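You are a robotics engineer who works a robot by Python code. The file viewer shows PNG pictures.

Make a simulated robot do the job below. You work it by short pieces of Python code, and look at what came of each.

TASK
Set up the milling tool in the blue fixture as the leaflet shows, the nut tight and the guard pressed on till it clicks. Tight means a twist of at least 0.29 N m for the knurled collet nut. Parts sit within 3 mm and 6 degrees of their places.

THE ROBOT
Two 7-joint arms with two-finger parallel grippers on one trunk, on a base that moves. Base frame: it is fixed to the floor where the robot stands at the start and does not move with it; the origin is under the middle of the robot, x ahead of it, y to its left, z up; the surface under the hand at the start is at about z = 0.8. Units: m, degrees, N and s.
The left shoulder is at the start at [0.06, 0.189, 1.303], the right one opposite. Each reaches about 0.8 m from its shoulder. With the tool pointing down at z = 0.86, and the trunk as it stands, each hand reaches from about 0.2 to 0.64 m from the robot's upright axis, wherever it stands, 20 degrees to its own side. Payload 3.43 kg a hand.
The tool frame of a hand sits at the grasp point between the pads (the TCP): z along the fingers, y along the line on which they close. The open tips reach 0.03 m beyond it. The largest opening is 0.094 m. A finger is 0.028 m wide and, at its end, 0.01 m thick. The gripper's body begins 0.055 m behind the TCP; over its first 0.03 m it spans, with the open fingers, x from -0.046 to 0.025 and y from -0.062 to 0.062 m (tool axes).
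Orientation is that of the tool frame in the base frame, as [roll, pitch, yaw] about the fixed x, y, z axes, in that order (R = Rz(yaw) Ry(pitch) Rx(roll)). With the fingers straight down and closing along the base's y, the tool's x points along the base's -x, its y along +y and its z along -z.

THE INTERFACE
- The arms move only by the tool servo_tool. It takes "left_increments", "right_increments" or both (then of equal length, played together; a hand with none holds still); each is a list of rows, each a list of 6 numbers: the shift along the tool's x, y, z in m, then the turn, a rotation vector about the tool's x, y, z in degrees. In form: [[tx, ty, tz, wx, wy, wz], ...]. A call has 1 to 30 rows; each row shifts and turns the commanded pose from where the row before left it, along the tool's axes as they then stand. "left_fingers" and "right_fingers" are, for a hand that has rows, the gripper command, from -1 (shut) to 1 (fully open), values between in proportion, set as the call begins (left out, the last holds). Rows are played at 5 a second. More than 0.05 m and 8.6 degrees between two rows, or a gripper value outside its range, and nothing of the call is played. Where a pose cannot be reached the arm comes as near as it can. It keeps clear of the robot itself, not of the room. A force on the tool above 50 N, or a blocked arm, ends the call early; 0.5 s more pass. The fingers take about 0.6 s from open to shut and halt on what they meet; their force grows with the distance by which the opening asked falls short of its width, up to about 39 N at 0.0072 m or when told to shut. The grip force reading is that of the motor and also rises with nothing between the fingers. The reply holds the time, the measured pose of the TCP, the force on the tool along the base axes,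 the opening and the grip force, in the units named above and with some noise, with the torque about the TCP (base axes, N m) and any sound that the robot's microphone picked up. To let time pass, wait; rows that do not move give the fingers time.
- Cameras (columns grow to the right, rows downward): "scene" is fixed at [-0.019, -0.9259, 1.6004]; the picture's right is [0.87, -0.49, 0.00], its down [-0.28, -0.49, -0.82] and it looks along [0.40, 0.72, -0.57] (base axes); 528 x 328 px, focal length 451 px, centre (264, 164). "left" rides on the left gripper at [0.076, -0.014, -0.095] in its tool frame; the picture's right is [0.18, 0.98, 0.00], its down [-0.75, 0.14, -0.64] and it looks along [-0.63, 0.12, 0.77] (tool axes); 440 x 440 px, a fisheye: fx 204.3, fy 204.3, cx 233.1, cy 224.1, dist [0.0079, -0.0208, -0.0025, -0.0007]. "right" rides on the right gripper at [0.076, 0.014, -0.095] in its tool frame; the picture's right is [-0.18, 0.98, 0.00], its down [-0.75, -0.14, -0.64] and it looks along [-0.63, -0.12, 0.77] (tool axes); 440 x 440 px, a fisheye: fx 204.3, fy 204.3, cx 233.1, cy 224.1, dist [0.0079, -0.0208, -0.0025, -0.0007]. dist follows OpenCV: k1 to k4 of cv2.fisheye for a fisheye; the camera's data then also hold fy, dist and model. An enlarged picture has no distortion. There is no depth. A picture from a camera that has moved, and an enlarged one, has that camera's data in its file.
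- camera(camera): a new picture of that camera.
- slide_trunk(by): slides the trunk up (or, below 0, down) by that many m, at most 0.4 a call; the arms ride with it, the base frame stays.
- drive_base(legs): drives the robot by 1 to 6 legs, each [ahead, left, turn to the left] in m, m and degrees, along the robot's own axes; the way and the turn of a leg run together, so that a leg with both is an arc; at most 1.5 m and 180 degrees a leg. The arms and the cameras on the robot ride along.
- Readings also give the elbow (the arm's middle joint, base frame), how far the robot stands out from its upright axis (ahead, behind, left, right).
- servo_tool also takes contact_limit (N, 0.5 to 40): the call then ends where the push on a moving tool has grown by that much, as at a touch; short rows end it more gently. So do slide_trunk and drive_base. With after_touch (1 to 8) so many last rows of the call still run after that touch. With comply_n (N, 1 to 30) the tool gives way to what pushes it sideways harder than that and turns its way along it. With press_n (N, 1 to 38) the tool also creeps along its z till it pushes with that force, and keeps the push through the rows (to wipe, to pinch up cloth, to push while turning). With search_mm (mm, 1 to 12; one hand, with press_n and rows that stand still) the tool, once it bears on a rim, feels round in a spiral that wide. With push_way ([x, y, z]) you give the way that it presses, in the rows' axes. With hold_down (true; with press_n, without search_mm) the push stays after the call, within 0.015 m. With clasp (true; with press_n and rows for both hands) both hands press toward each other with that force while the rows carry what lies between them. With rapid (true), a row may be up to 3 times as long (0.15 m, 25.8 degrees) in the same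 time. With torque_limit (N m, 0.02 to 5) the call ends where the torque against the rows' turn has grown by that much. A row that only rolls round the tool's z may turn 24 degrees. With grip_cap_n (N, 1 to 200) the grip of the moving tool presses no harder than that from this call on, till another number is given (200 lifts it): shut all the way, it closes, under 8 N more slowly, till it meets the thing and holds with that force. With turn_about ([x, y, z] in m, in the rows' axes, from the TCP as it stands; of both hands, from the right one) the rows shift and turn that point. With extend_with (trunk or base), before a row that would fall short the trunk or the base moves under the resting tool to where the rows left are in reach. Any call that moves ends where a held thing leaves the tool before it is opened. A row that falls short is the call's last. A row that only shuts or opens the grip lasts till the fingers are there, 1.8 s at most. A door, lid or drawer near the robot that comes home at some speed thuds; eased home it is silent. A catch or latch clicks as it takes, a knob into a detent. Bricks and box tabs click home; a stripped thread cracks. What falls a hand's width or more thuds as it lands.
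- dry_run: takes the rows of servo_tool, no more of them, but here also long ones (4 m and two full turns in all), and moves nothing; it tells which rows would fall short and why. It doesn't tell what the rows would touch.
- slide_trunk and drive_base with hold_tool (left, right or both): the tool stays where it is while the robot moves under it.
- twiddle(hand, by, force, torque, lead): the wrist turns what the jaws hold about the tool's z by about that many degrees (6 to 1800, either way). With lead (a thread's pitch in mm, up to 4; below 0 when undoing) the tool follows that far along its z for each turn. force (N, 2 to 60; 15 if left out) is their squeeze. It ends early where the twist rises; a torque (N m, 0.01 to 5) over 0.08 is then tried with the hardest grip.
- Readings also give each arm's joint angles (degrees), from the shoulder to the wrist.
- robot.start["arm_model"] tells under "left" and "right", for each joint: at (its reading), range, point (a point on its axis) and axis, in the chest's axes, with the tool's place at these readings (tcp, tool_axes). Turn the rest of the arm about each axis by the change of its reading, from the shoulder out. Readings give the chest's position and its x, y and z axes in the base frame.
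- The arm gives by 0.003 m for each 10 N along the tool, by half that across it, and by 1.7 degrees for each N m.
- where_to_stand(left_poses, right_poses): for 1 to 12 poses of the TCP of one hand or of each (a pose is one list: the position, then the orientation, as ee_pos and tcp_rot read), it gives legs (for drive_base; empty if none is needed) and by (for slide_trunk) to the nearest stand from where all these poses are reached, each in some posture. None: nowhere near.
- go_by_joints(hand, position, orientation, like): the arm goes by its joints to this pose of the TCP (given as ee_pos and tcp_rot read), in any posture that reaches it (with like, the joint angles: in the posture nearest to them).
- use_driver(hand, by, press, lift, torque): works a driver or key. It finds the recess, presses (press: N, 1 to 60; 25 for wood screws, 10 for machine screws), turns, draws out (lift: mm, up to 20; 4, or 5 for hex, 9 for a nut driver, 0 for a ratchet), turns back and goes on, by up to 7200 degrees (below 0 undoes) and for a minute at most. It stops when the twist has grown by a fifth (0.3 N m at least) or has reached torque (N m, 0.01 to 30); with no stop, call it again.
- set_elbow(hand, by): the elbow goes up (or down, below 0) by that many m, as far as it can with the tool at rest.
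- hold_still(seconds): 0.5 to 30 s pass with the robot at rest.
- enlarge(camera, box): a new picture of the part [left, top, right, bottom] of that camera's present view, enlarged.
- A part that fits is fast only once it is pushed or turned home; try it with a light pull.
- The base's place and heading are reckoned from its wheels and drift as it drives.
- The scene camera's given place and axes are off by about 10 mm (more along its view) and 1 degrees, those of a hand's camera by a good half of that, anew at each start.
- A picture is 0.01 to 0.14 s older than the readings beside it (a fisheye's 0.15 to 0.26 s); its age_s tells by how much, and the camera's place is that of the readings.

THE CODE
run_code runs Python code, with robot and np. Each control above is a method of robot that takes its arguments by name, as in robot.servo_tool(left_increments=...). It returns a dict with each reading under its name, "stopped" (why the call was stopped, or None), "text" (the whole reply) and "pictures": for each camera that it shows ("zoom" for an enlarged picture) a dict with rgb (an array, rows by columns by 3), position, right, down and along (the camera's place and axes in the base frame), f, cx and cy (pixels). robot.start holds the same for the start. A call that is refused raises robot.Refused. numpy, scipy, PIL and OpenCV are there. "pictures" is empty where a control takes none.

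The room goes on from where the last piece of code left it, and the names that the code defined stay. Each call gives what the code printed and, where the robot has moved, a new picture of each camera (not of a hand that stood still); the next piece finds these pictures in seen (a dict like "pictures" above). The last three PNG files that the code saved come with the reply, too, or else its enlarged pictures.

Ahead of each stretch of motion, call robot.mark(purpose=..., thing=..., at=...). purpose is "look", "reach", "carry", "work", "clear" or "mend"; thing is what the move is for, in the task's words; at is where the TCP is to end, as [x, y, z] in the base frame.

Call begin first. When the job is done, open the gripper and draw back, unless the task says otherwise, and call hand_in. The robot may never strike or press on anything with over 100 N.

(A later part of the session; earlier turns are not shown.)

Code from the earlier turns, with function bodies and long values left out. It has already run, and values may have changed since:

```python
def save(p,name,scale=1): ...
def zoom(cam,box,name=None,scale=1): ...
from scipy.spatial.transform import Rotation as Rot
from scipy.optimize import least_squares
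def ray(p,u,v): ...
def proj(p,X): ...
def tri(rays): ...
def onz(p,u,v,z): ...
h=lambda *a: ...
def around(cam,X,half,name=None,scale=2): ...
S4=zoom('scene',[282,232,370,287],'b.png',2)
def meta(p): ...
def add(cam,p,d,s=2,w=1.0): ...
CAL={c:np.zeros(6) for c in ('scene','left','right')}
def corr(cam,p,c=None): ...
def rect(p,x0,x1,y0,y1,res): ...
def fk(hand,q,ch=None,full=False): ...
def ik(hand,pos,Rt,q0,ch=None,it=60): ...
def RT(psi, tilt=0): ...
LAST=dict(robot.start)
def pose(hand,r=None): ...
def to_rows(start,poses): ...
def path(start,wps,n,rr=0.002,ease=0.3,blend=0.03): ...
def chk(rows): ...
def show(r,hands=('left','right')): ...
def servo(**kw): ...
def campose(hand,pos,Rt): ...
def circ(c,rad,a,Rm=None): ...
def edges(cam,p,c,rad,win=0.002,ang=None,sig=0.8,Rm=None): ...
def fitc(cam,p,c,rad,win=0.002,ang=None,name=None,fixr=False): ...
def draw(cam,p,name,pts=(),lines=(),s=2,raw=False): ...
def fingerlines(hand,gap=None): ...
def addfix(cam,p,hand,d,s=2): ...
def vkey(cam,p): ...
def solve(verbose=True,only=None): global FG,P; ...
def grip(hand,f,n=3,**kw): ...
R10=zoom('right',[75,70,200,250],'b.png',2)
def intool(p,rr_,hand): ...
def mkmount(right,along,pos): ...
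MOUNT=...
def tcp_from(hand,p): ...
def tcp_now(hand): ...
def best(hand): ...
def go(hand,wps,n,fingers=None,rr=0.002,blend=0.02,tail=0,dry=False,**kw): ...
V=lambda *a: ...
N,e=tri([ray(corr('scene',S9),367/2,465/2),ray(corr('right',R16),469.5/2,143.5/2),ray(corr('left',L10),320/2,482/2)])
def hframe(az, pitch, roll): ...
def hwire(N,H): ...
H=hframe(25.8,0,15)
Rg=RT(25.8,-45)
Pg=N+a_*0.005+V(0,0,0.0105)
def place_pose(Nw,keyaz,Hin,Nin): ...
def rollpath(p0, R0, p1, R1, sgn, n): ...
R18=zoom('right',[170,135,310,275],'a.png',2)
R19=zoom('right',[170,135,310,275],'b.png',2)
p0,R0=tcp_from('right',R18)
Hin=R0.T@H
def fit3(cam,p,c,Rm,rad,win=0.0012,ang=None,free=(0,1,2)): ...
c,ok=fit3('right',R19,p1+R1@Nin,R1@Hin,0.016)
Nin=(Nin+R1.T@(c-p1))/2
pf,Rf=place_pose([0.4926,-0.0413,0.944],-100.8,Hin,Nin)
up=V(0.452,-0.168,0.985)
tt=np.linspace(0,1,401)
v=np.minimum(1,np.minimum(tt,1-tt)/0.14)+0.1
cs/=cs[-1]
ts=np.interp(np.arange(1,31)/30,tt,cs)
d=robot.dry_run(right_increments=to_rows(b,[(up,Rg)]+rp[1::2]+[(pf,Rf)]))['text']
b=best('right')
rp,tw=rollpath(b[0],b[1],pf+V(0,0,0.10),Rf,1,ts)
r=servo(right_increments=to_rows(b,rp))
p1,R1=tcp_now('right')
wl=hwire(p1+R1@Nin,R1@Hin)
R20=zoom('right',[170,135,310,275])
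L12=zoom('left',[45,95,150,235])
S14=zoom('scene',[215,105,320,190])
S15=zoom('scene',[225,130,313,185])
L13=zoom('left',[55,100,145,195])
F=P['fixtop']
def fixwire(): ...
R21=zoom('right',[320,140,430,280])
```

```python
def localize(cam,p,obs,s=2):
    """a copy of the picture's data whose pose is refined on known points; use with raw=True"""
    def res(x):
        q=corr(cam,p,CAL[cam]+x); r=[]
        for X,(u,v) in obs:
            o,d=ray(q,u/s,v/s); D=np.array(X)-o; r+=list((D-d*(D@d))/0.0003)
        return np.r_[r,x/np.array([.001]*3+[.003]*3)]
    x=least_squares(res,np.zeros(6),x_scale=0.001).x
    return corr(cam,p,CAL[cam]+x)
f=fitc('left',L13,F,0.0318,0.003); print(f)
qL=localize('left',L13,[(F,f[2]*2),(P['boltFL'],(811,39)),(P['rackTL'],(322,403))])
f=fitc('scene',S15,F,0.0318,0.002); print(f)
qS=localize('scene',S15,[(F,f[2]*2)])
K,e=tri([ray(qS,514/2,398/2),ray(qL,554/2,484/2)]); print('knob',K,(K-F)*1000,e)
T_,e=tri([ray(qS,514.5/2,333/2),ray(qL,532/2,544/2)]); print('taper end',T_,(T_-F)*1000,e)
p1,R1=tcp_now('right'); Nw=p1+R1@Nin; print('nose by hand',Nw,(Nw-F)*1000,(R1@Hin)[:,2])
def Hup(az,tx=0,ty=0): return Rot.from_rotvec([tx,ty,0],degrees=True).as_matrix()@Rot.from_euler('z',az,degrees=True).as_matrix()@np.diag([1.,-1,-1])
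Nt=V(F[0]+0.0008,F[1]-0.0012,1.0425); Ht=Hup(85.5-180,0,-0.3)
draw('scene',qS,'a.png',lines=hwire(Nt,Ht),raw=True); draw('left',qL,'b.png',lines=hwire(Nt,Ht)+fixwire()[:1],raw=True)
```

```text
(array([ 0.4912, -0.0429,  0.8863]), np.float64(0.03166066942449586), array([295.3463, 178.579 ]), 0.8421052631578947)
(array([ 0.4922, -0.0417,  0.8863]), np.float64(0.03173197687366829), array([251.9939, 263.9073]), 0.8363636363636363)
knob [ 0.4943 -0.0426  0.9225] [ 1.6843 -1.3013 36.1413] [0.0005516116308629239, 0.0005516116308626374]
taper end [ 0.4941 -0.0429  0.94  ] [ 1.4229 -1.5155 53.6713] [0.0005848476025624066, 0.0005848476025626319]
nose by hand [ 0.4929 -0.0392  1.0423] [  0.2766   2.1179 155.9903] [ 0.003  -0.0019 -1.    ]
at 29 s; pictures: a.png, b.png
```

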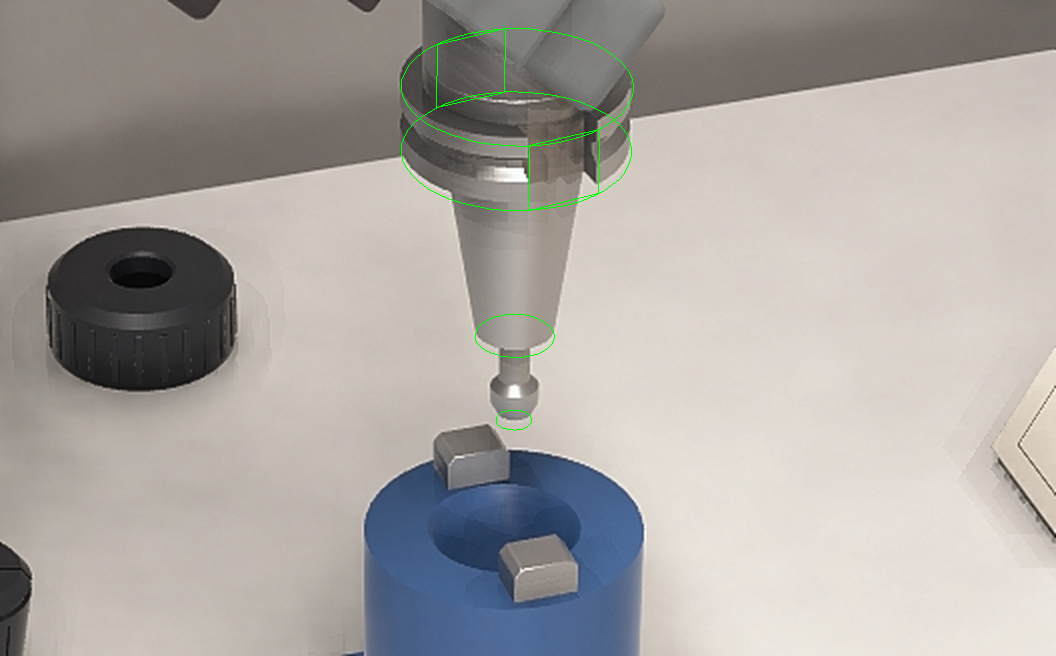

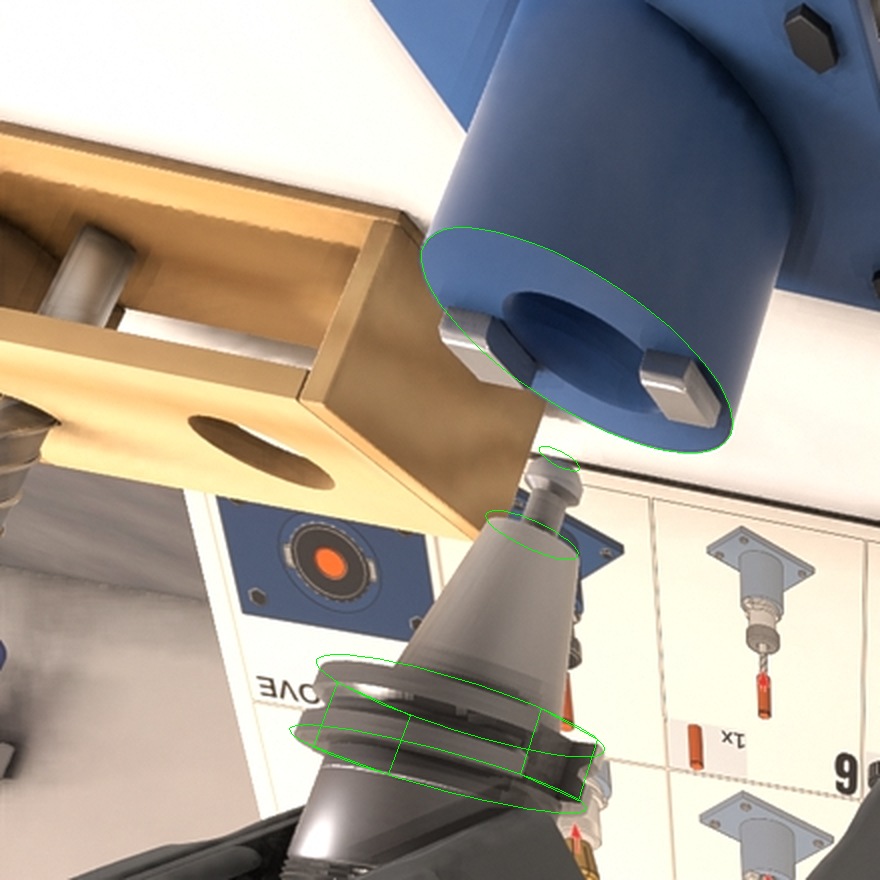

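```python
def moved(b,c,dp,rotdeg):
    Q=Rot.from_rotvec(rotdeg,degrees=True).as_matrix(); c=np.array(c)
    return c+np.array(dp)+Q@(b[0]-c),Q@b[1]
b=best('right'); Nc=V(F[0]+0.0011,F[1]-0.0003,1.045)
w1=moved(b,Nc,[-0.0011,0.0003,-0.045],[0,0.3,-6.3]); w2=moved(b,Nc,[-0.0011,0.0003,-0.088],[0,0.3,-6.3])
go('right',[w1,w2],11,dry=True)
r=go('right',[w1,w2],11)
S16=zoom('scene',[225,135,313,190]); draw('scene',S16,'a.png',lines=fixwire()[2:])
L14=zoom('left',[70,90,145,165]); save(L14,'b.png',2)
```

```text
(np.float64(0.0112), np.float64(1.49)) every row is in reach
t 31.3 stopped: None
right [0.4815, -0.0406, 0.9526] [179.7, -44.8, -1.9] F [-1.1, -0.3, -4.7] T [-0.02, 0.06, 0.01] gap 0.0394 38.6 q [-29.0, 38.2, 64.7, 69.8, 35.8, -38.7, 173.7]
  > right joints allow a turn about the tool's z of: [0.0, -350.0]
   best [ 0.4817 -0.041   0.9529] err mm [ 0.6996 -1.3788  1.8479] rot err [-0.1522 -0.0905 -0.2099]
at 31 s; pictures: scene, right, a.png, b.png
```

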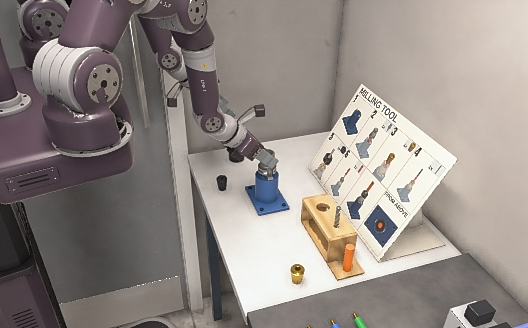

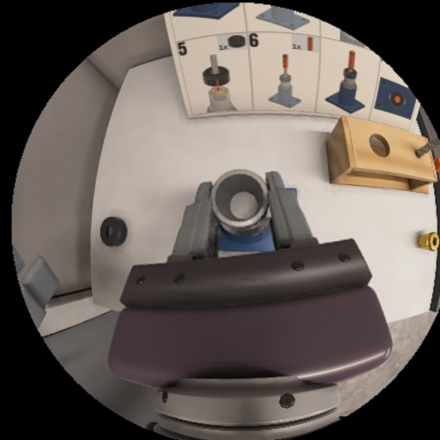

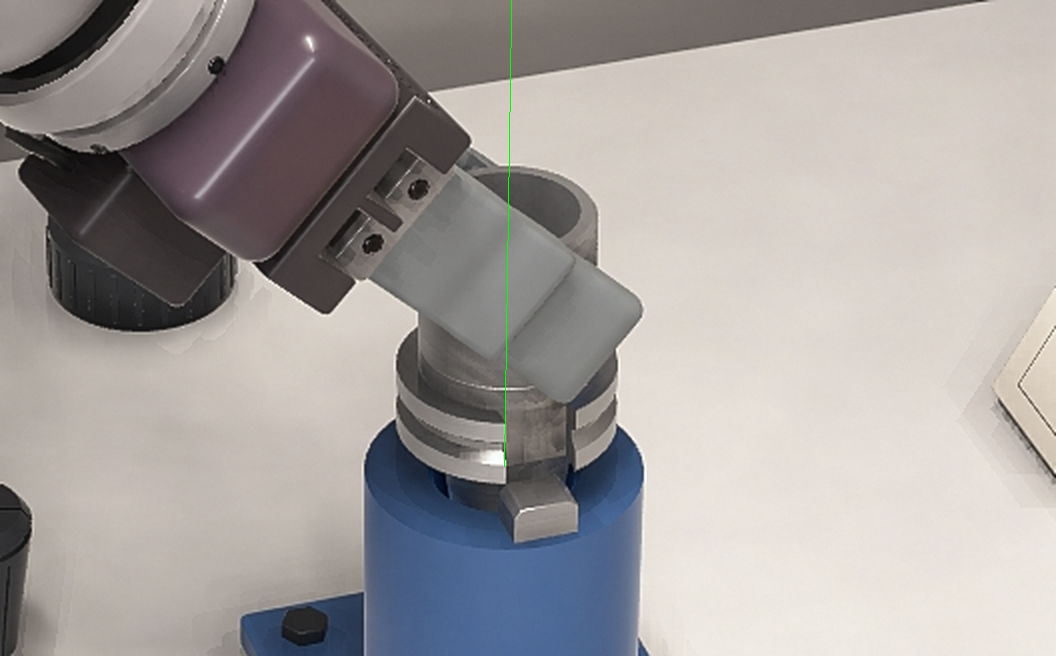

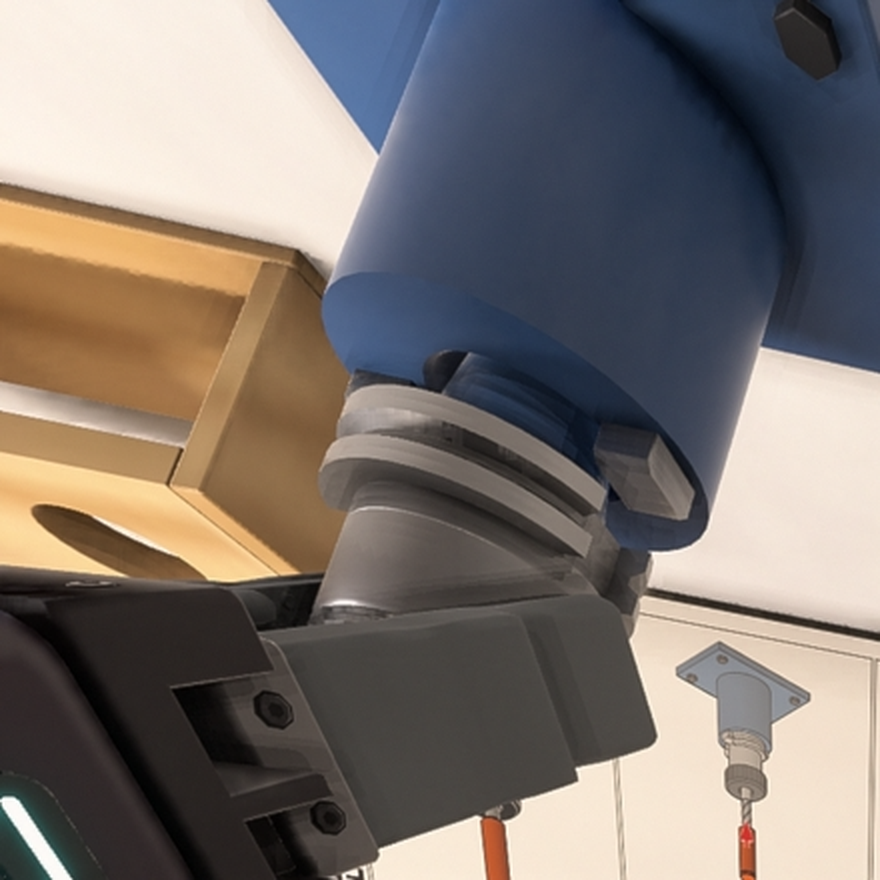

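```python
b=best('right')
r=go('right',[(b[0]+V(-0.0004,0.0004,-0.020),b[1])],6,contact_limit=8)
S17=zoom('scene',[225,135,313,190]); draw('scene',S17,'a.png',lines=fixwire()[2:])
L15=zoom('left',[70,90,145,165]); save(L15,'b.png',2)
```

```text
t 33.1 stopped: stopped in row 6 (right hand): the force on the tool changed by as much as was asked; the commanded pose now lies on the row's line, as far along as the tool got
right [0.4816, -0.0396, 0.9375] [179.8, -44.9, -1.9] F [0.1, 1.5, -2.8] T [0.02, -0.08, -0.03] gap 0.0394 39.3 q [-29.3, 40.1, 67.0, 65.2, 36.3, -38.6, 173.4]
  > right joints allow a turn about the tool's z of: [0.0, -350.0]
  > stopped in row 6 (right hand): the force on the tool changed by as much as was asked; the commanded pose now lies on the row's line, as far along as the tool got
   best [ 0.4816 -0.0402  0.9373] err mm [0.2829 0.4843 4.3628] rot err [ 0.0796 -0.061  -0.0179]
at 33 s; pictures: scene, right, a.png, b.png
```

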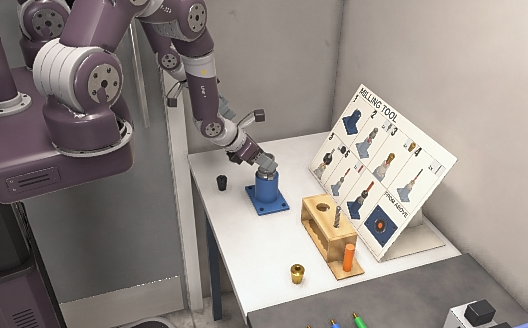

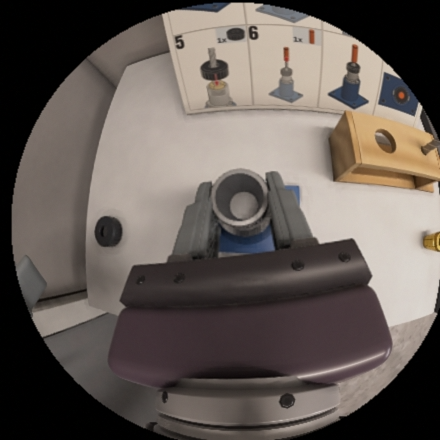

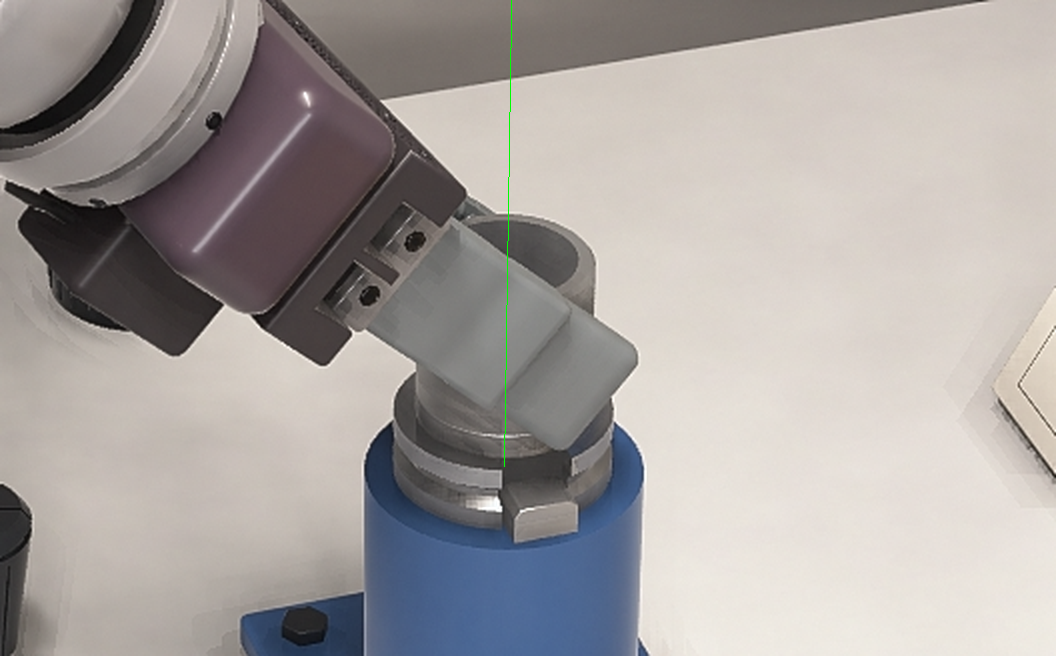

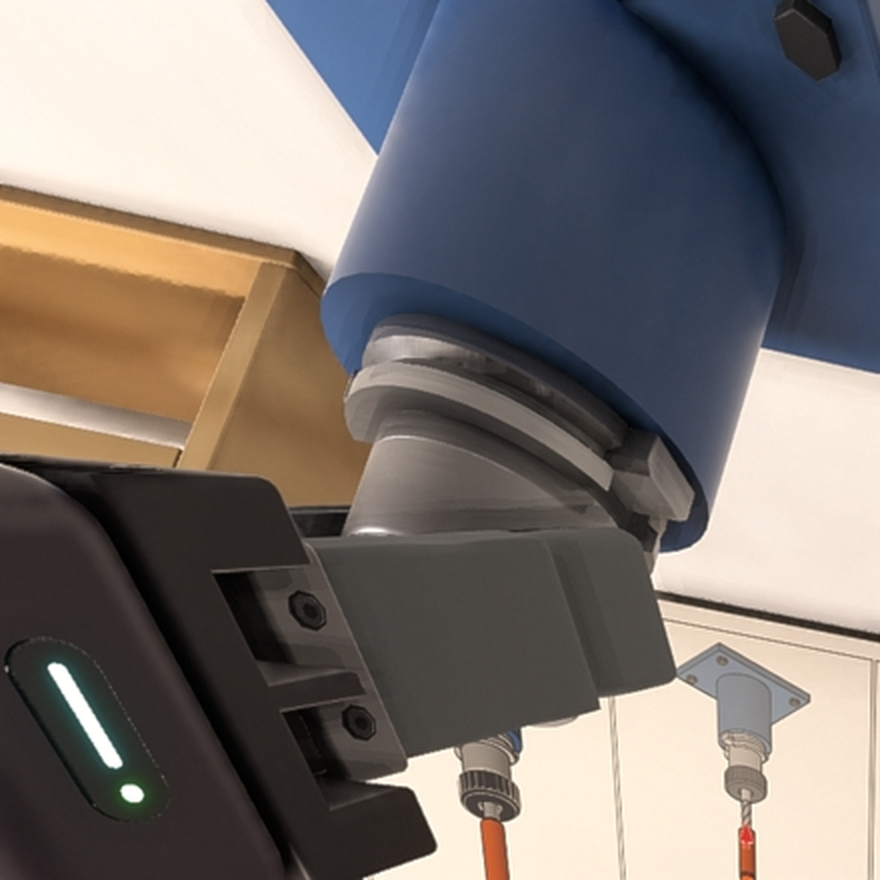

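```python
def RS(psi,tilt=0,az=0):
    # tool z leans by tilt toward azimuth az
    return Rot.from_rotvec(tilt*V(np.sin(np.radians(az)),-np.cos(np.radians(az)),0),degrees=True).as_matrix()@RT(psi)
def coords(Rm,near):
    z=Rm[:,2]; tilt=np.degrees(np.arccos(np.clip(-z[2],-1,1))); az=np.degrees(np.arctan2(z[1],z[0]))
    M=(RS(0,tilt,az)@RT(0).T).T@Rm; psi=np.degrees(np.arctan2(-M[1,0],-M[0,0])); psi+=360*np.round((near-psi)/360)
    return psi,tilt,az
def path2(start,near,wps,n,rr=0.002,ease=0.25,blend=0.025):
    psi,tilt,az=coords(start[1],near)
    Y=np.array([np.r_[p,ps,t*np.cos(np.radians(a)),t*np.sin(np.radians(a))] for p,ps,t,a in [(start[0],psi,tilt,az)]+list(wps)])
    dY=np.diff(Y,axis=0); s=np.r_[0,np.cumsum(np.maximum(1e-6,np.hypot(np.linalg.norm(dY[:,:3],axis=1),rr*np.linalg.norm(dY[:,3:],axis=1))))]
    tt=np.linspace(0,1,401); v=np.minimum(1,np.minimum(tt,1-tt)/ease)+0.08; cs=np.r_[0,np.cumsum((v[1:]+v[:-1])/2)]; cs/=cs[-1]; out=[]
    for i in range(1,n+1):
        x=np.interp(i/n,tt,cs)*s[-1]; b=min(blend,x,s[-1]-x); xs=x+np.linspace(-b,b,15)
        y=np.array([np.interp(xs,s,Y[:,k]).mean() for k in range(6)])
        out.append((y[:3],RS(y[3],np.hypot(y[4],y[5]),np.degrees(np.arctan2(y[5],y[4])))))
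    return out
def run(hand,poses,fingers=None,dry=False,st=None,**kw):
    st=best(hand) if st is None else st; rows=to_rows(st,poses); a=chk(rows); k={hand+'_increments':rows}
    if dry: print(a,robot.dry_run(**k)['text']); return
    if fingers is not None: k[hand+'_fingers']=fingers
    r=servo(**k,**kw); b=best(hand); print('   best',b[0],'err mm',(b[0]-poses[-1][0])*1000,'rot err',Rot.from_matrix(b[1]@poses[-1][1].T).as_rotvec(degrees=True)); return r
q=corr('right',R21)
for a,b in [((478,678),(505,746)),((450,723),(523,703))]:
    d=onz(q,a[0]/2,a[1]/2,0.8405)-onz(q,b[0]/2,b[1]/2,0.8405); print('slit',np.degrees(np.arctan2(d[1],d[0]))%90)
for z,rad in [(0.8405,0.014),(0.836,0.0163)]: print(fitc('right',R10,V(*P['gcollet'][:2],z),rad,0.0015))
G=P['gcollet']
b=best('right'); print(coords(b[1],-180))
W=[(V(0.445,-0.042,0.995),-182,45,-2),(V(0.42,-0.19,1.02),-120,36,-2),(V(0.405,-0.30,0.98),-65,12,-18),(V(G[0],G[1],0.905),-45,0,-20)]
ps=path2(b,-180,W,30); run('right',ps,dry=True)
q=np.array(LAST['right_joint angles'])
for p_,R_ in ps[::2]+[ps[-1]]:
    q,e=ik('right',p_,R_,q); print('   ',np.round(q).astype(int),round(e,4),'cam',p_+R_@MOUNT['right'][0])
```

```text
slit 12.633805748026727
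slit 15.09415917868641
(array([ 0.4058, -0.3321,  0.8405]), np.float64(0.013337694768680079), array([159.8919, 134.0215]), 0.9666666666666667)
(array([ 0.4054, -0.3328,  0.836 ]), np.float64(0.015892587828417876), array([165.1361, 134.5921]), 0.8125)
(np.float64(-182.02207480795448), np.float64(44.8595225173489), np.float64(-2.2330464133460763))
(np.float64(0.0177), np.float64(8.32)) right hand would fall short: row 27, 28, 29 (row 27: the arm can't take that pose from this posture; short by 0.009 m and 3.0 degrees; another posture of the arm reaches the last pose; with extend_with the robot looks for a place from which the rows are in reach)
    [-29  36  74  59  39 -36 170] 0.0 cam [ 0.4663 -0.0535  1.0609]
    [-30  32  76  61  40 -36 170] 0.0 cam [ 0.4584 -0.0539  1.0733]
    [-31  24  79  67  41 -36 170] 0.0 cam [ 0.4443 -0.0548  1.0952]
    [-30  17  80  74  39 -36 166] 0.0 cam [ 0.4325 -0.0604  1.117 ]
    [-24  12  80  80  31 -35 155] 0.0 cam [ 0.4306 -0.0749  1.1242]
    [-17   9  79  85  22 -34 143] 0.0 cam [ 0.426  -0.0907  1.1269]
    [ -9   6  78  89  13 -32 130] 0.0 cam [ 0.4176 -0.1081  1.127 ]
    [ -1   5  77  92   4 -29 117] 0.0 cam [ 0.4068 -0.1275  1.1229]
    [  5   7  74  90  -2 -21 102] 0.0002 cam [ 0.3992 -0.1464  1.1064]
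    [ 11  11  72  87  -8 -12  88] 0.0 cam [ 0.3893 -0.169   1.0883]
    [ 15  16  68  83 -19  -3  79] 0.0001 cam [ 0.3769 -0.1968  1.0729]
    [ 18  32  49  90 -33   0  77] 0.0001 cam [ 0.3667 -0.2255  1.0541]
    [ 21  53  21 101 -39   0  72] 0.0001 cam [ 0.3631 -0.2454  1.0292]
    [ 22  74 -12 114   3   2  24] 0.0002 cam [ 0.3614 -0.2599  1.0118]
    [ 23  77 -13 111   0   5  23] 0.0 cam [ 0.3607 -0.2683  1.002 ]
    [ 23  77 -13 110   0   6  22] 0.0 cam [ 0.3606 -0.2701  1.    ]
at 33 s; pictures: scene
```

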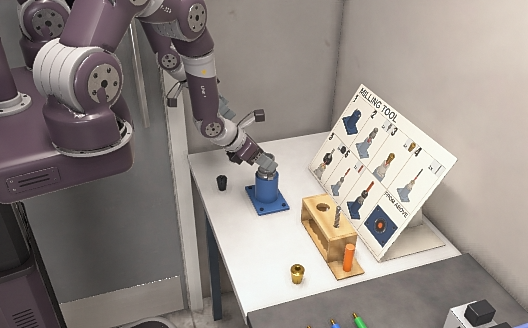

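```python
SH={'right':V(0.0605,-0.1885),'left':V(0.0605,0.1895)}
def armaz(hand,p): return np.degrees(np.arctan2(p[1]-SH[hand][1],p[0]-SH[hand][0]))
def path3(hand,start,near,wps,n,rr=0.002,ease=0.25,blend=0.025):
    # waypoints: (pos, psi, tilt, azimuth of the slant relative to the arm's plane)
    psi,tilt,az=coords(start[1],near); rel=(az-armaz(hand,start[0])+180)%360-180
    if tilt<3: rel0=wps[0][3]; tilt=0
    else: rel0=rel
    Y=np.array([np.r_[p,ps,t,a] for p,ps,t,a in [(start[0],psi,tilt,rel0)]+list(wps)])
    dY=np.diff(Y,axis=0); s=np.r_[0,np.cumsum(np.maximum(1e-6,np.hypot(np.linalg.norm(dY[:,:3],axis=1),rr*np.linalg.norm(dY[:,3:5],axis=1))))]
    tt=np.linspace(0,1,401); v=np.minimum(1,np.minimum(tt,1-tt)/ease)+0.08; cs=np.r_[0,np.cumsum((v[1:]+v[:-1])/2)]; cs/=cs[-1]; out=[]
    for i in range(1,n+1):
        x=np.interp(i/n,tt,cs)*s[-1]; b=min(blend,x,s[-1]-x); xs=x+np.linspace(-b,b,15)
        y=np.array([np.interp(xs,s,Y[:,k]).mean() for k in range(6)])
        out.append((y[:3],RS(y[3],y[4],y[5]+armaz(hand,y[:3]))))
    return out
b=best('right')
W=[(V(0.45,-0.042,0.995),-182,45,-21),(V(0.445,-0.15,1.025),-135,32,0),(V(0.425,-0.29,1.0),-70,0,0),(V(G[0],G[1],0.94),-50,0,0),(V(G[0],G[1],0.90),-45,0,0)]
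ps=path3('right',b,-180,W,30,ease=0.2); run('right',ps,dry=True)
q=np.array(LAST['right_joint angles'])
for p_,R_ in ps[::2]+[ps[-1]]:
    q,e=ik('right',p_,R_,q); print('   ',np.round(q).astype(int),round(e,4),p_)
```

```text
(np.float64(0.0198), np.float64(8.18)) right hand would fall short: row 20, 21, 22 (row 20: the arm can't take that pose from this posture; short by 0.012 m and 7.0 degrees; another posture of the arm reaches the last pose; with extend_with the robot looks for a place from which the rows are in reach)
    [-29  36  74  59  39 -36 170] 0.0 [ 0.48   -0.0403  0.9402]
    [-30  30  78  61  39 -35 170] 0.0 [ 0.4718 -0.0407  0.9552]
    [-30  20  82  66  40 -35 170] 0.0 [ 0.4576 -0.0426  0.9814]
    [-26  12  83  73  33 -32 164] 0.0 [ 0.449  -0.0627  1.0008]
    [-19   8  82  78  22 -26 154] 0.0001 [ 0.4475 -0.0952  1.0098]
    [-11   5  80  81  10 -20 145] 0.0 [ 0.446  -0.1277  1.0188]
    [ -5   4  77  82   1 -13 134] 0.0001 [ 0.4435 -0.1596  1.0228]
    [  0   4  77  78   0  -3 116] 0.0002 [ 0.4392 -0.1903  1.0178]
    [ 5 13 65 82 -2  3 99] 0.0001 [ 0.4349 -0.221   1.0123]
    [10 19 60 80  0 13 78] 0.0 [ 0.4305 -0.2517  1.0068]
    [14 25 56 75  0 22 60] 0.0 [ 0.4258 -0.282   1.0001]
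    [18 30 56 72  0 23 44] 0.0 [ 0.417  -0.307   0.9767]
    [22 35 57 68  0 20 31] 0.0 [ 0.4074 -0.3273  0.9463]
    [23 40 57 65  0 18 25] 0.0 [ 0.4044 -0.3338  0.9199]
    [23 44 56 63  0 17 23] 0.0 [ 0.4044 -0.3338  0.9033]
    [23 44 56 62  0 17 22] 0.0 [ 0.4044 -0.3338  0.9   ]
at 33 s; pictures: scene
```

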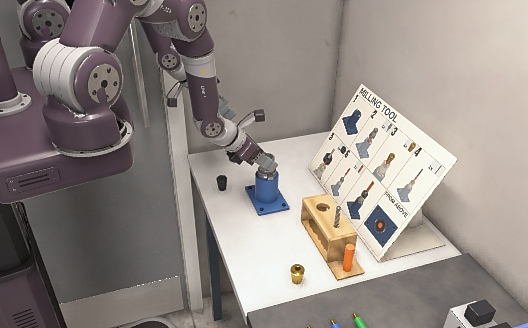

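```python
b=best('right'); Pr=V(0.455,-0.041,1.0)
qa,e=ik('right',Pr,b[1],LAST['right_joint angles']); print(qa,e)
Pc=V(G[0],G[1],0.905)
qb,e=ik('right',Pc,RT(-45),[23,62,20,80,0,18,22]); print(qb,e)
for t in np.linspace(0,1,11):
    p_,R_=fk('right',qa+(qb-qa)*t); tips=[p_+R_@V(sx*0.014,sy*0.04,0.03) for sx in(1,-1) for sy in (1,-1)]
    print(np.round(t,2),'tcp',p_,'lowest tip',round(min(x[2] for x in tips),3),'cam',p_+R_@MOUNT['right'][0])
```

```text
[-31.5592  20.3471  73.889   75.2491  41.2829 -36.4952 169.9602] 1.092409727346028e-06
[22.7039 57.9644 25.0562 87.8135  0.0077  9.1651 22.2986] 2.228063618820809e-05
0.0 tcp [ 0.455 -0.041  1.   ] lowest tip 0.969 cam [ 0.4414 -0.0542  1.121 ]
0.1 tcp [ 0.4661 -0.0629  0.9887] lowest tip 0.95 cam [ 0.4631 -0.0564  1.1109]
0.2 tcp [ 0.4744 -0.0876  0.9774] lowest tip 0.934 cam [ 0.4786 -0.0617  1.0971]
0.3 tcp [ 0.4795 -0.1146  0.9664] lowest tip 0.921 cam [ 0.4871 -0.0711  1.0807]
0.4 tcp [ 0.4809 -0.1436  0.9558] lowest tip 0.91 cam [ 0.488  -0.0851  1.0631]
0.5 tcp [ 0.4786 -0.1742  0.9455] lowest tip 0.901 cam [ 0.4813 -0.1041  1.0459]
0.6 tcp [ 0.4722 -0.2059  0.9359] lowest tip 0.895 cam [ 0.4673 -0.1282  1.0304]
0.7 tcp [ 0.4616 -0.2383  0.9269] lowest tip 0.888 cam [ 0.4471 -0.1573  1.0176]
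0.8 tcp [ 0.4467 -0.2707  0.9187] lowest tip 0.882 cam [ 0.4216 -0.191   1.0082]
0.9 tcp [ 0.4276 -0.3027  0.9114] lowest tip 0.878 cam [ 0.3923 -0.2289  1.0024]
1.0 tcp [ 0.4044 -0.3338  0.905 ] lowest tip 0.875 cam [ 0.3605 -0.2701  1.    ]
at 33 s; pictures: none, as the robot has not moved
```

```python
Pr=V(0.43,-0.06,1.035); Rr=RS(-172,45,0)
qa,e=ik('right',Pr,Rr,[-30,20,60,95,35,-40,165]); print(qa,e)
Pc=V(G[0],G[1],0.92)
qb,e=ik('right',Pc,RT(-45),[23,50,35,75,0,18,22]); print(qb,e)
for t in np.linspace(0,1,11):
    p_,R_=fk('right',qa+(qb-qa)*t); tips=[p_+R_@V(sx*0.014,sy*0.04,0.03) for sx in(1,-1) for sy in (1,-1)]
    print(np.round(t,2),'tcp',p_,'lowest tip',round(min(x[2] for x in tips),3),'cam',p_+R_@MOUNT['right'][0])
W=[(V(0.455,-0.041,0.985),-182,45,-21),(Pr,-172,45,-19)]
run('right',path3('right',b,-180,W,7),dry=True)
```

```text
[-29.8696  17.2661  62.5453  96.8355  31.6838 -42.1179 169.5098] 2.3016618335551397e-06
[22.7034 48.3388 39.0071 79.5941  0.0031 13.06   22.3035] 1.1986759105795172e-05
0.0 tcp [ 0.43  -0.06   1.035] lowest tip 1.0 cam [ 0.4174 -0.0633  1.1568]
0.1 tcp [ 0.4403 -0.0792  1.0199] lowest tip 0.979 cam [ 0.4367 -0.0636  1.1413]
0.2 tcp [ 0.4486 -0.1008  1.0056] lowest tip 0.961 cam [ 0.4509 -0.0675  1.1234]
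0.3 tcp [ 0.4544 -0.1247  0.9919] lowest tip 0.946 cam [ 0.4591 -0.0756  1.104 ]
0.4 tcp [ 0.4575 -0.1508  0.9791] lowest tip 0.933 cam [ 0.461  -0.0885  1.0845]
0.5 tcp [ 0.4576 -0.1786  0.967 ] lowest tip 0.923 cam [ 0.4566 -0.1065  1.0659]
0.6 tcp [ 0.4544 -0.2081  0.9558] lowest tip 0.915 cam [ 0.4461 -0.1296  1.0495]
0.7 tcp [ 0.4476 -0.2387  0.9454] lowest tip 0.906 cam [ 0.4303 -0.158   1.0358]
0.8 tcp [ 0.4371 -0.2702  0.936 ] lowest tip 0.9 cam [ 0.4101 -0.1912  1.0256]
0.9 tcp [ 0.4227 -0.3021  0.9275] lowest tip 0.895 cam [ 0.3865 -0.2288  1.0187]
1.0 tcp [ 0.4044 -0.3338  0.92  ] lowest tip 0.89 cam [ 0.3605 -0.2701  1.015 ]
(np.float64(0.0214), np.float64(3.2)) every row is in reach
at 33 s; pictures: scene
```

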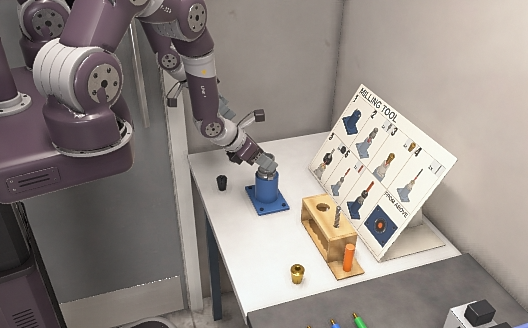

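```python
def euler(Rm): return [float(x) for x in Rot.from_matrix(Rm).as_euler('xyz',degrees=True)]
def upd(r,hands): LAST.update({k:v for k,v in r.items() if k!='pictures'}); show(r,hands); return r
robot.mark(purpose='clear',thing='tool holder',at=[float(x) for x in Pr])
b=best('right')
r=run('right',[b]*3+path3('right',b,-180,W,7),fingers=0.32,st=b)
assert r['stopped'] is None
robot.mark(purpose='reach',thing='brass collet',at=[float(G[0]),float(G[1]),0.86])
r=upd(robot.go_by_joints(hand='right',position=[float(x) for x in Pc],orientation=euler(RT(-45)),like=[float(x) for x in qb]),['right'])
print(best('right'))
R22=around('right',G,36); draw('right',R22,'a.png',pts=[G])
S18=zoom('scene',[225,150,313,205]); draw('scene',S18,'b.png',lines=hwire(F+V(0,0,0.0565),Hup(-100.8))[:4])
L16=zoom('left',[70,90,145,165]); save(L16,'c.png',2)
```

```text
t 36.0 stopped: None
right [0.4283, -0.0605, 1.0363] [172.6, -44.2, 10.8] F [0.1, 0.1, -0.3] T [-0.02, 0.02, -0.03] gap 0.0621 0.1 q [-29.8, 6.0, 78.5, 86.2, 35.4, -36.9, 164.8]
  > right joints allow a turn about the tool's z of: [10.0, -350.0]
   best [ 0.4287 -0.061   1.0358] err mm [-1.2868 -0.986   0.8465] rot err [ 0.1955  0.2891 -0.1783]
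t 38.6 stopped: None
right [0.404, -0.3344, 0.919] [-179.8, -0.2, 134.9] F [-0.2, 0.5, 0.0] T [-0.01, 0.0, 0.01] gap 0.0621 0.0 q [22.9, 46.7, 44.3, 75.1, -0.4, 14.0, 22.6]
(array([ 0.404 , -0.3341,  0.9196]), array([[-0.7055,  0.7087, -0.0046],
       [ 0.7087,  0.7055, -0.0008],
       [ 0.0027, -0.0039, -1.    ]]))
at 39 s; pictures: scene, right, a.png, b.png, c.png
```

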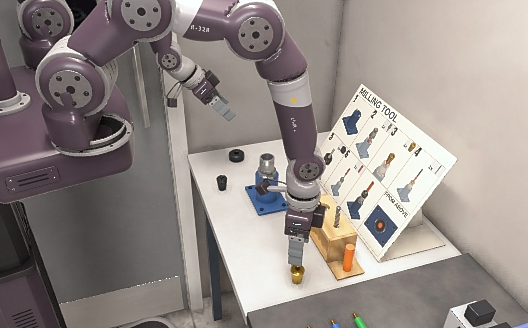

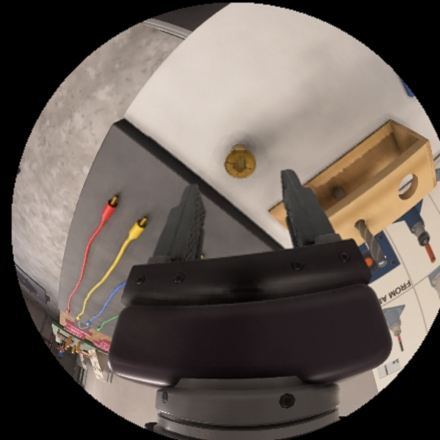

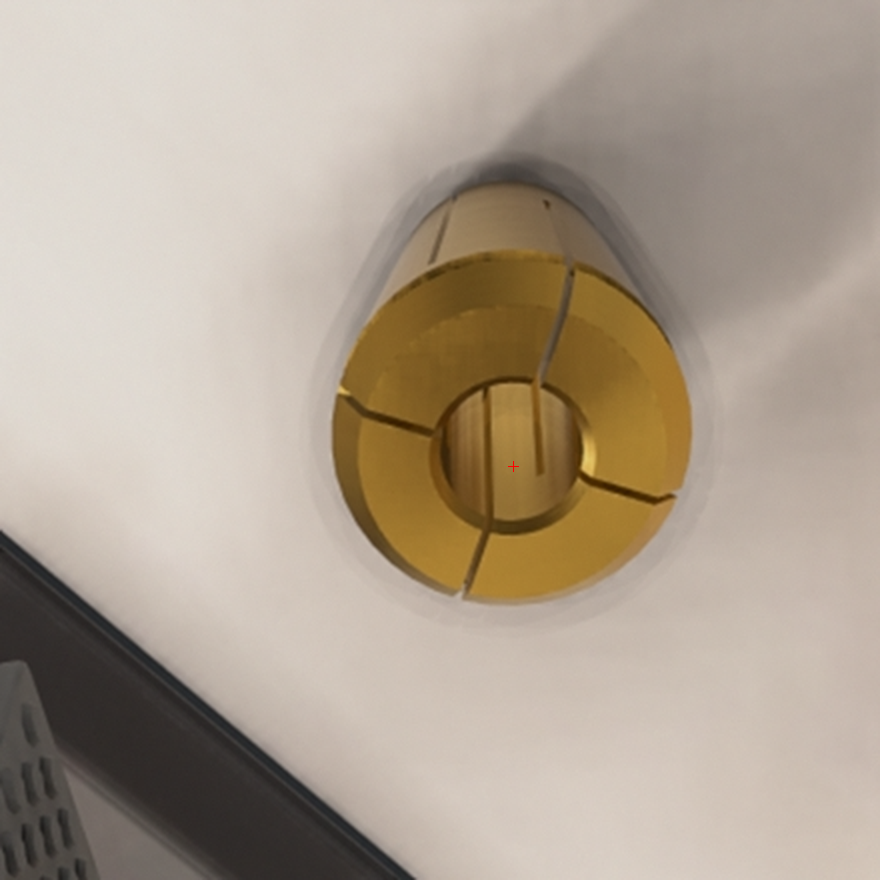

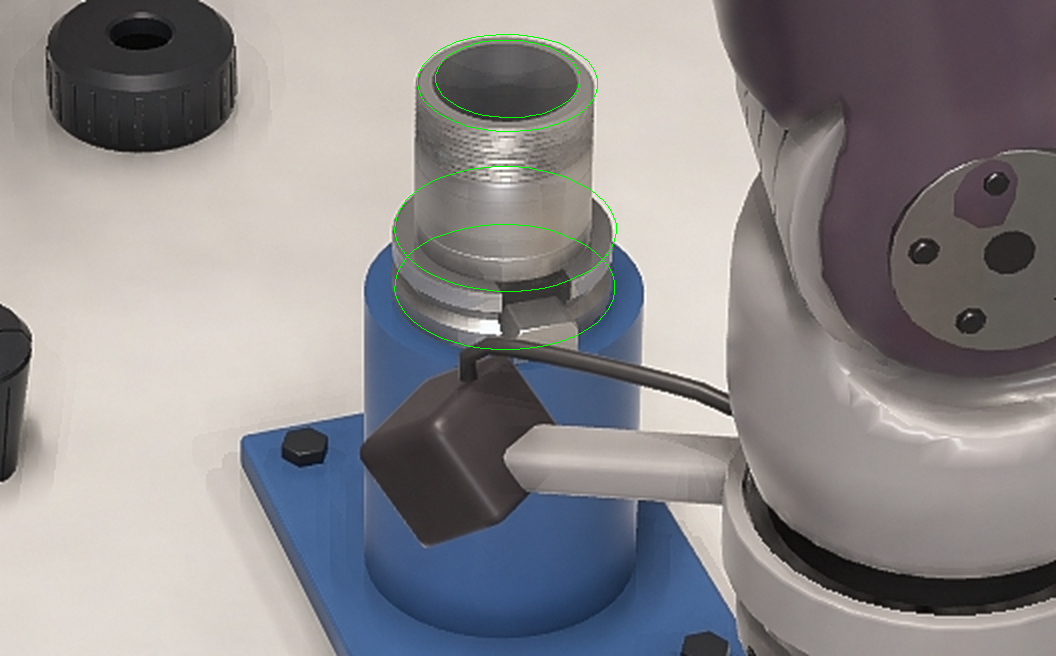

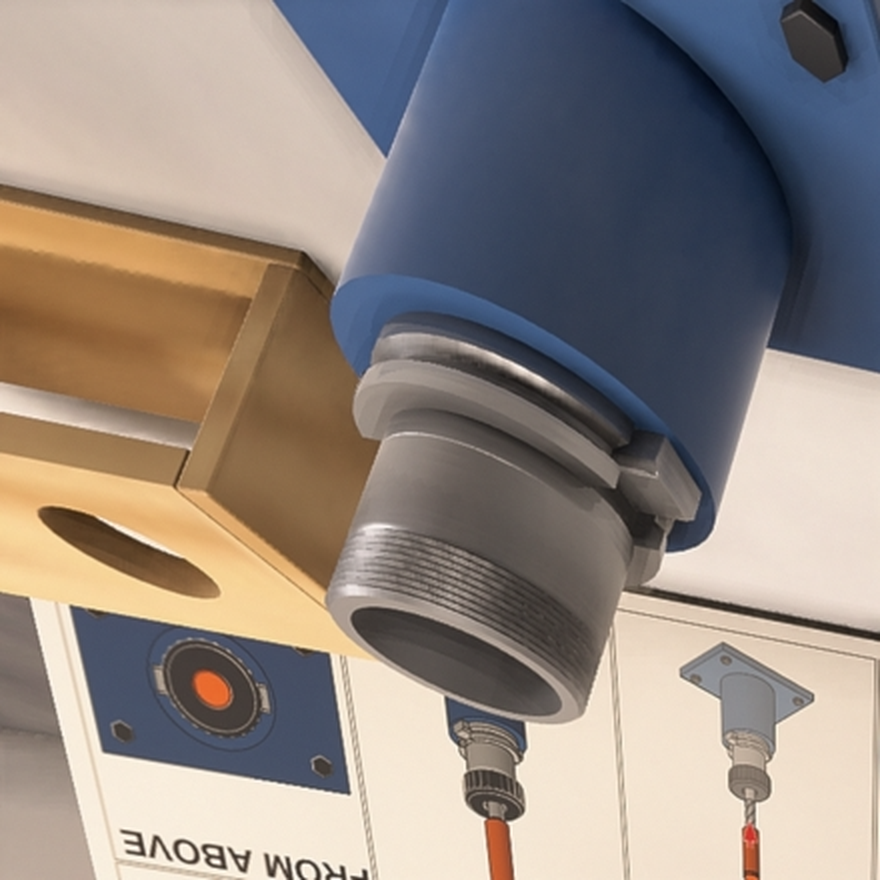

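```python
f=fitc('right',R22,G+V(-0.0007,0.0007,0),0.007,0.0012); print('bore chamfer',f); add('right',R22,dict(gcollet=f[2]),s=1,w=1.5)
f=fitc('scene',S18,F+V(0,0,0.056),0.016,0.0015); print(f); add('scene',S18,dict(mouth=f[2]),s=1,w=1.5)
f=fitc('left',L16,F+V(0,0,0.056),0.016,0.003); print(f); add('left',L16,dict(mouth=f[2]),s=1,w=1.5)
f=fitc('left',L16,F,0.0317,0.003,ang=np.r_[100:260:4]); print(f)
add('left',L16,dict(boltFL=(814,40),rackTL=(205,493)))
add('right',R21,dict(gcollet=(488,713),guard=(633,396),cutter=(589,318),cuthole=(414,376),rackTL=(55,432),rackTR=(533,479),rackTRb=(546,296),rackc=(498,518),lf1=(378,57),lf2=(597,62),lf3=(489,180),lf4=(301,171)))
solve(only=['fixtop','cutter','cuthole','guard','gcollet','nut','mouth'])
G=P['gcollet'];F=P['fixtop']
a=np.linspace(0,2*np.pi,61)
cw=lambda c:[circ(c-V(0,0,d),np.full(61,rad),a) for d,rad in [(0,0.0133),(0.004,0.016),(0.0065,0.016),(0.04,0.0113)]]
im=S4; c=onz(corr('scene',S4),190/2,432/2,G[2])
draw('scene',S4,'a.png',lines=cw(c)); draw('right',R22,'b.png',lines=cw(G))
```

```text
bore chamfer (array([ 0.4039, -0.3335,  0.8405]), np.float64(0.006955109684554788), array([255.2915, 230.5834]), 0.8269230769230769)
(array([ 0.4917, -0.0417,  0.9423]), np.float64(0.016039176037385795), array([252.4969,  41.1312]), 1.0)
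(array([ 0.4935, -0.0411,  0.9423]), np.float64(0.015964481275518683), array([230.9028, 332.9589]), 1.0)
(array([ 0.4943, -0.0417,  0.8863]), np.float64(0.031852679020397984), array([270.3759, 217.1781]), 0.9459459459459459)
scene [-1.8576  2.2049 24.4377] [ 0.9566  0.4292 -0.2296]
left [ 1.1014  3.2457 -4.9061] [ 0.1078  0.4639 -0.4472]
right [ -5.3256   3.9156 -12.4139] [ 0.034  -0.2654 -0.2168]
left [0.333 0.044 1.256] [ 0.   0.1 -0. ] [-0.01  0.05  0.02]
left [0.333 0.16  1.047] [-0.3 -0.4 -0.2] [ 0.06 -0.03  0.01]
left [0.333 0.161 1.048] [ 0.4 -1.2  0. ] [0.05 0.01 0.  ]
right [ 0.25  -0.243  1.255] [0.3 0.5 0. ] [-0.05  0.09  0.11]
right [ 0.361 -0.27   1.015] [0.  0.2 0.1] [-0.02  0.    0.  ]
right [ 0.451 -0.152  1.142] [0.  1.  0.1] [-0.12  0.    0.03]
right [ 0.452 -0.151  1.143] [ 0.  -0.2 -0. ] [-0.   -0.05  0.03]
right [ 0.47  -0.056  1.159] [ 0.3  0.  -0.4] [ 0.03 -0.01  0.08]
right [ 0.476 -0.195  1.023] [-0.5  0.5 -0.6] [ 0.01 -0.05 -0.13]
right [ 0.476 -0.191  1.084] [-0.1 -0.2  1. ] [ 0.03  0.01 -0.06]
finger [-0.1785  0.8976 -0.256 ] [0.7 1.9 0.5 1.7 0.8 1.7 0.3 1.2 1.  1.  0.3 0.3]
cuthole [ 0.5355 -0.2951  0.8776] sd [0.6 0.5 0.9] res [0.2 0.  0.1 0.1 0.5 0.6]
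cutter [ 0.535  -0.2948  0.9344] sd [0.6 0.5 0.9] res [0.5 0.2 0.2 0.6 0.8 0.5 0.2]
fixtop [ 0.4925 -0.0412  0.8866] sd [0.5 0.4 0.8] res [0.2 0.2 0.3 0.4 0.3]
gcollet [ 0.4041 -0.3337  0.8408] sd [0.6 0.5 0.9] res [0.3 0.5 1.  0.1 0.5 0.  0.3]
guard [ 0.5218 -0.3644  0.8758] sd [0.6 0.6 0.9] res [0.4 0.4 0.2 0.4 0.1 0.3 0.3]
mouth [ 0.4919 -0.041   0.9422] sd [0.6 0.5 0.8] res [0. 0.]
nut [0.5119 0.1874 0.8238] sd [0.9 0.9 1.3] res [0.4 0.2 0.3 1. ]
at 39 s; pictures: a.png, b.png
```

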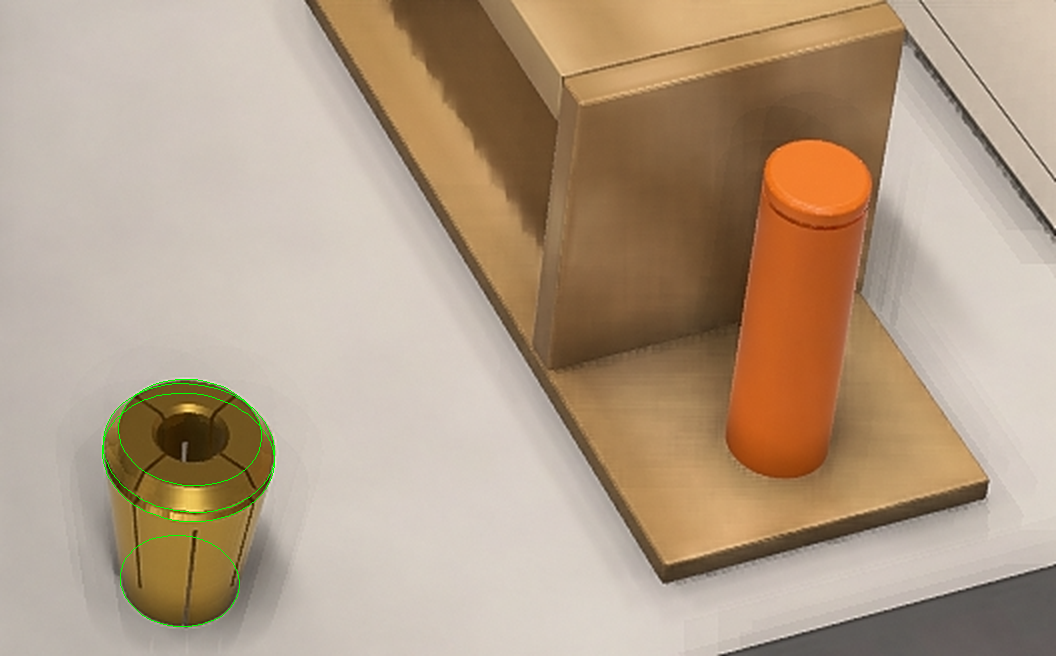

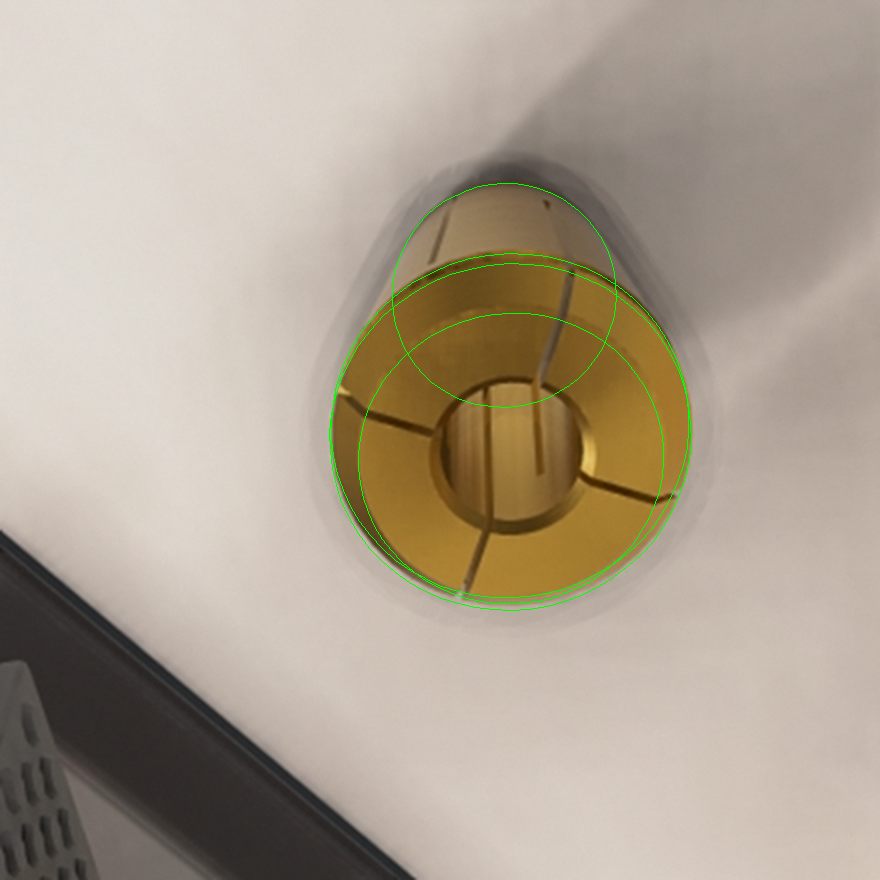

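```python
r=go('right',[(V(G[0],G[1],0.860),RT(-45))],6,fingers=0.1)
assert r['stopped'] is None
b=best('right')
if abs(b[0][2]-0.860)<0.0025: r=grip('right',-1,3)
R23=zoom('right',[195,135,285,225]); p1,R1=tcp_from('right',R23)
f=fitc('right',R23,G,0.007,0.0015,name='a.png'); print(f,R1.T@(f[0]-p1))
```

```text
t 40.2 stopped: None
right [0.4046, -0.3348, 0.8602] [-180.0, 0.0, 135.0] F [0.1, 0.2, 0.1] T [-0.01, 0.01, 0.01] gap 0.0511 0.0 q [22.8, 60.6, 39.4, 69.5, -0.5, 10.4, 22.7]
  > right joints allow a turn about the tool's z of: [150.0, -190.0]
   best [ 0.4043 -0.3335  0.8604] err mm [0.1755 0.1068 0.4381] rot err [-0.0663  0.0465  0.0473]
t 41.1 stopped: None
right [0.4046, -0.3349, 0.8602] [179.8, -0.1, 135.0] F [-0.5, -0.5, -0.9] T [-0.03, 0.02, -0.01] gap 0.0308 39.3 q [23.0, 60.7, 39.3, 69.5, 1.0, 10.4, 20.9]
  > right joints allow a turn about the tool's z of: [150.0, -190.0]
(array([ 0.4025, -0.3324,  0.8408]), np.float64(0.007151144316958705), array([223.812 , 321.4032]), 0.8620689655172413) [0.001  0.0002 0.0192]
at 41 s; pictures: scene, right, a.png
```

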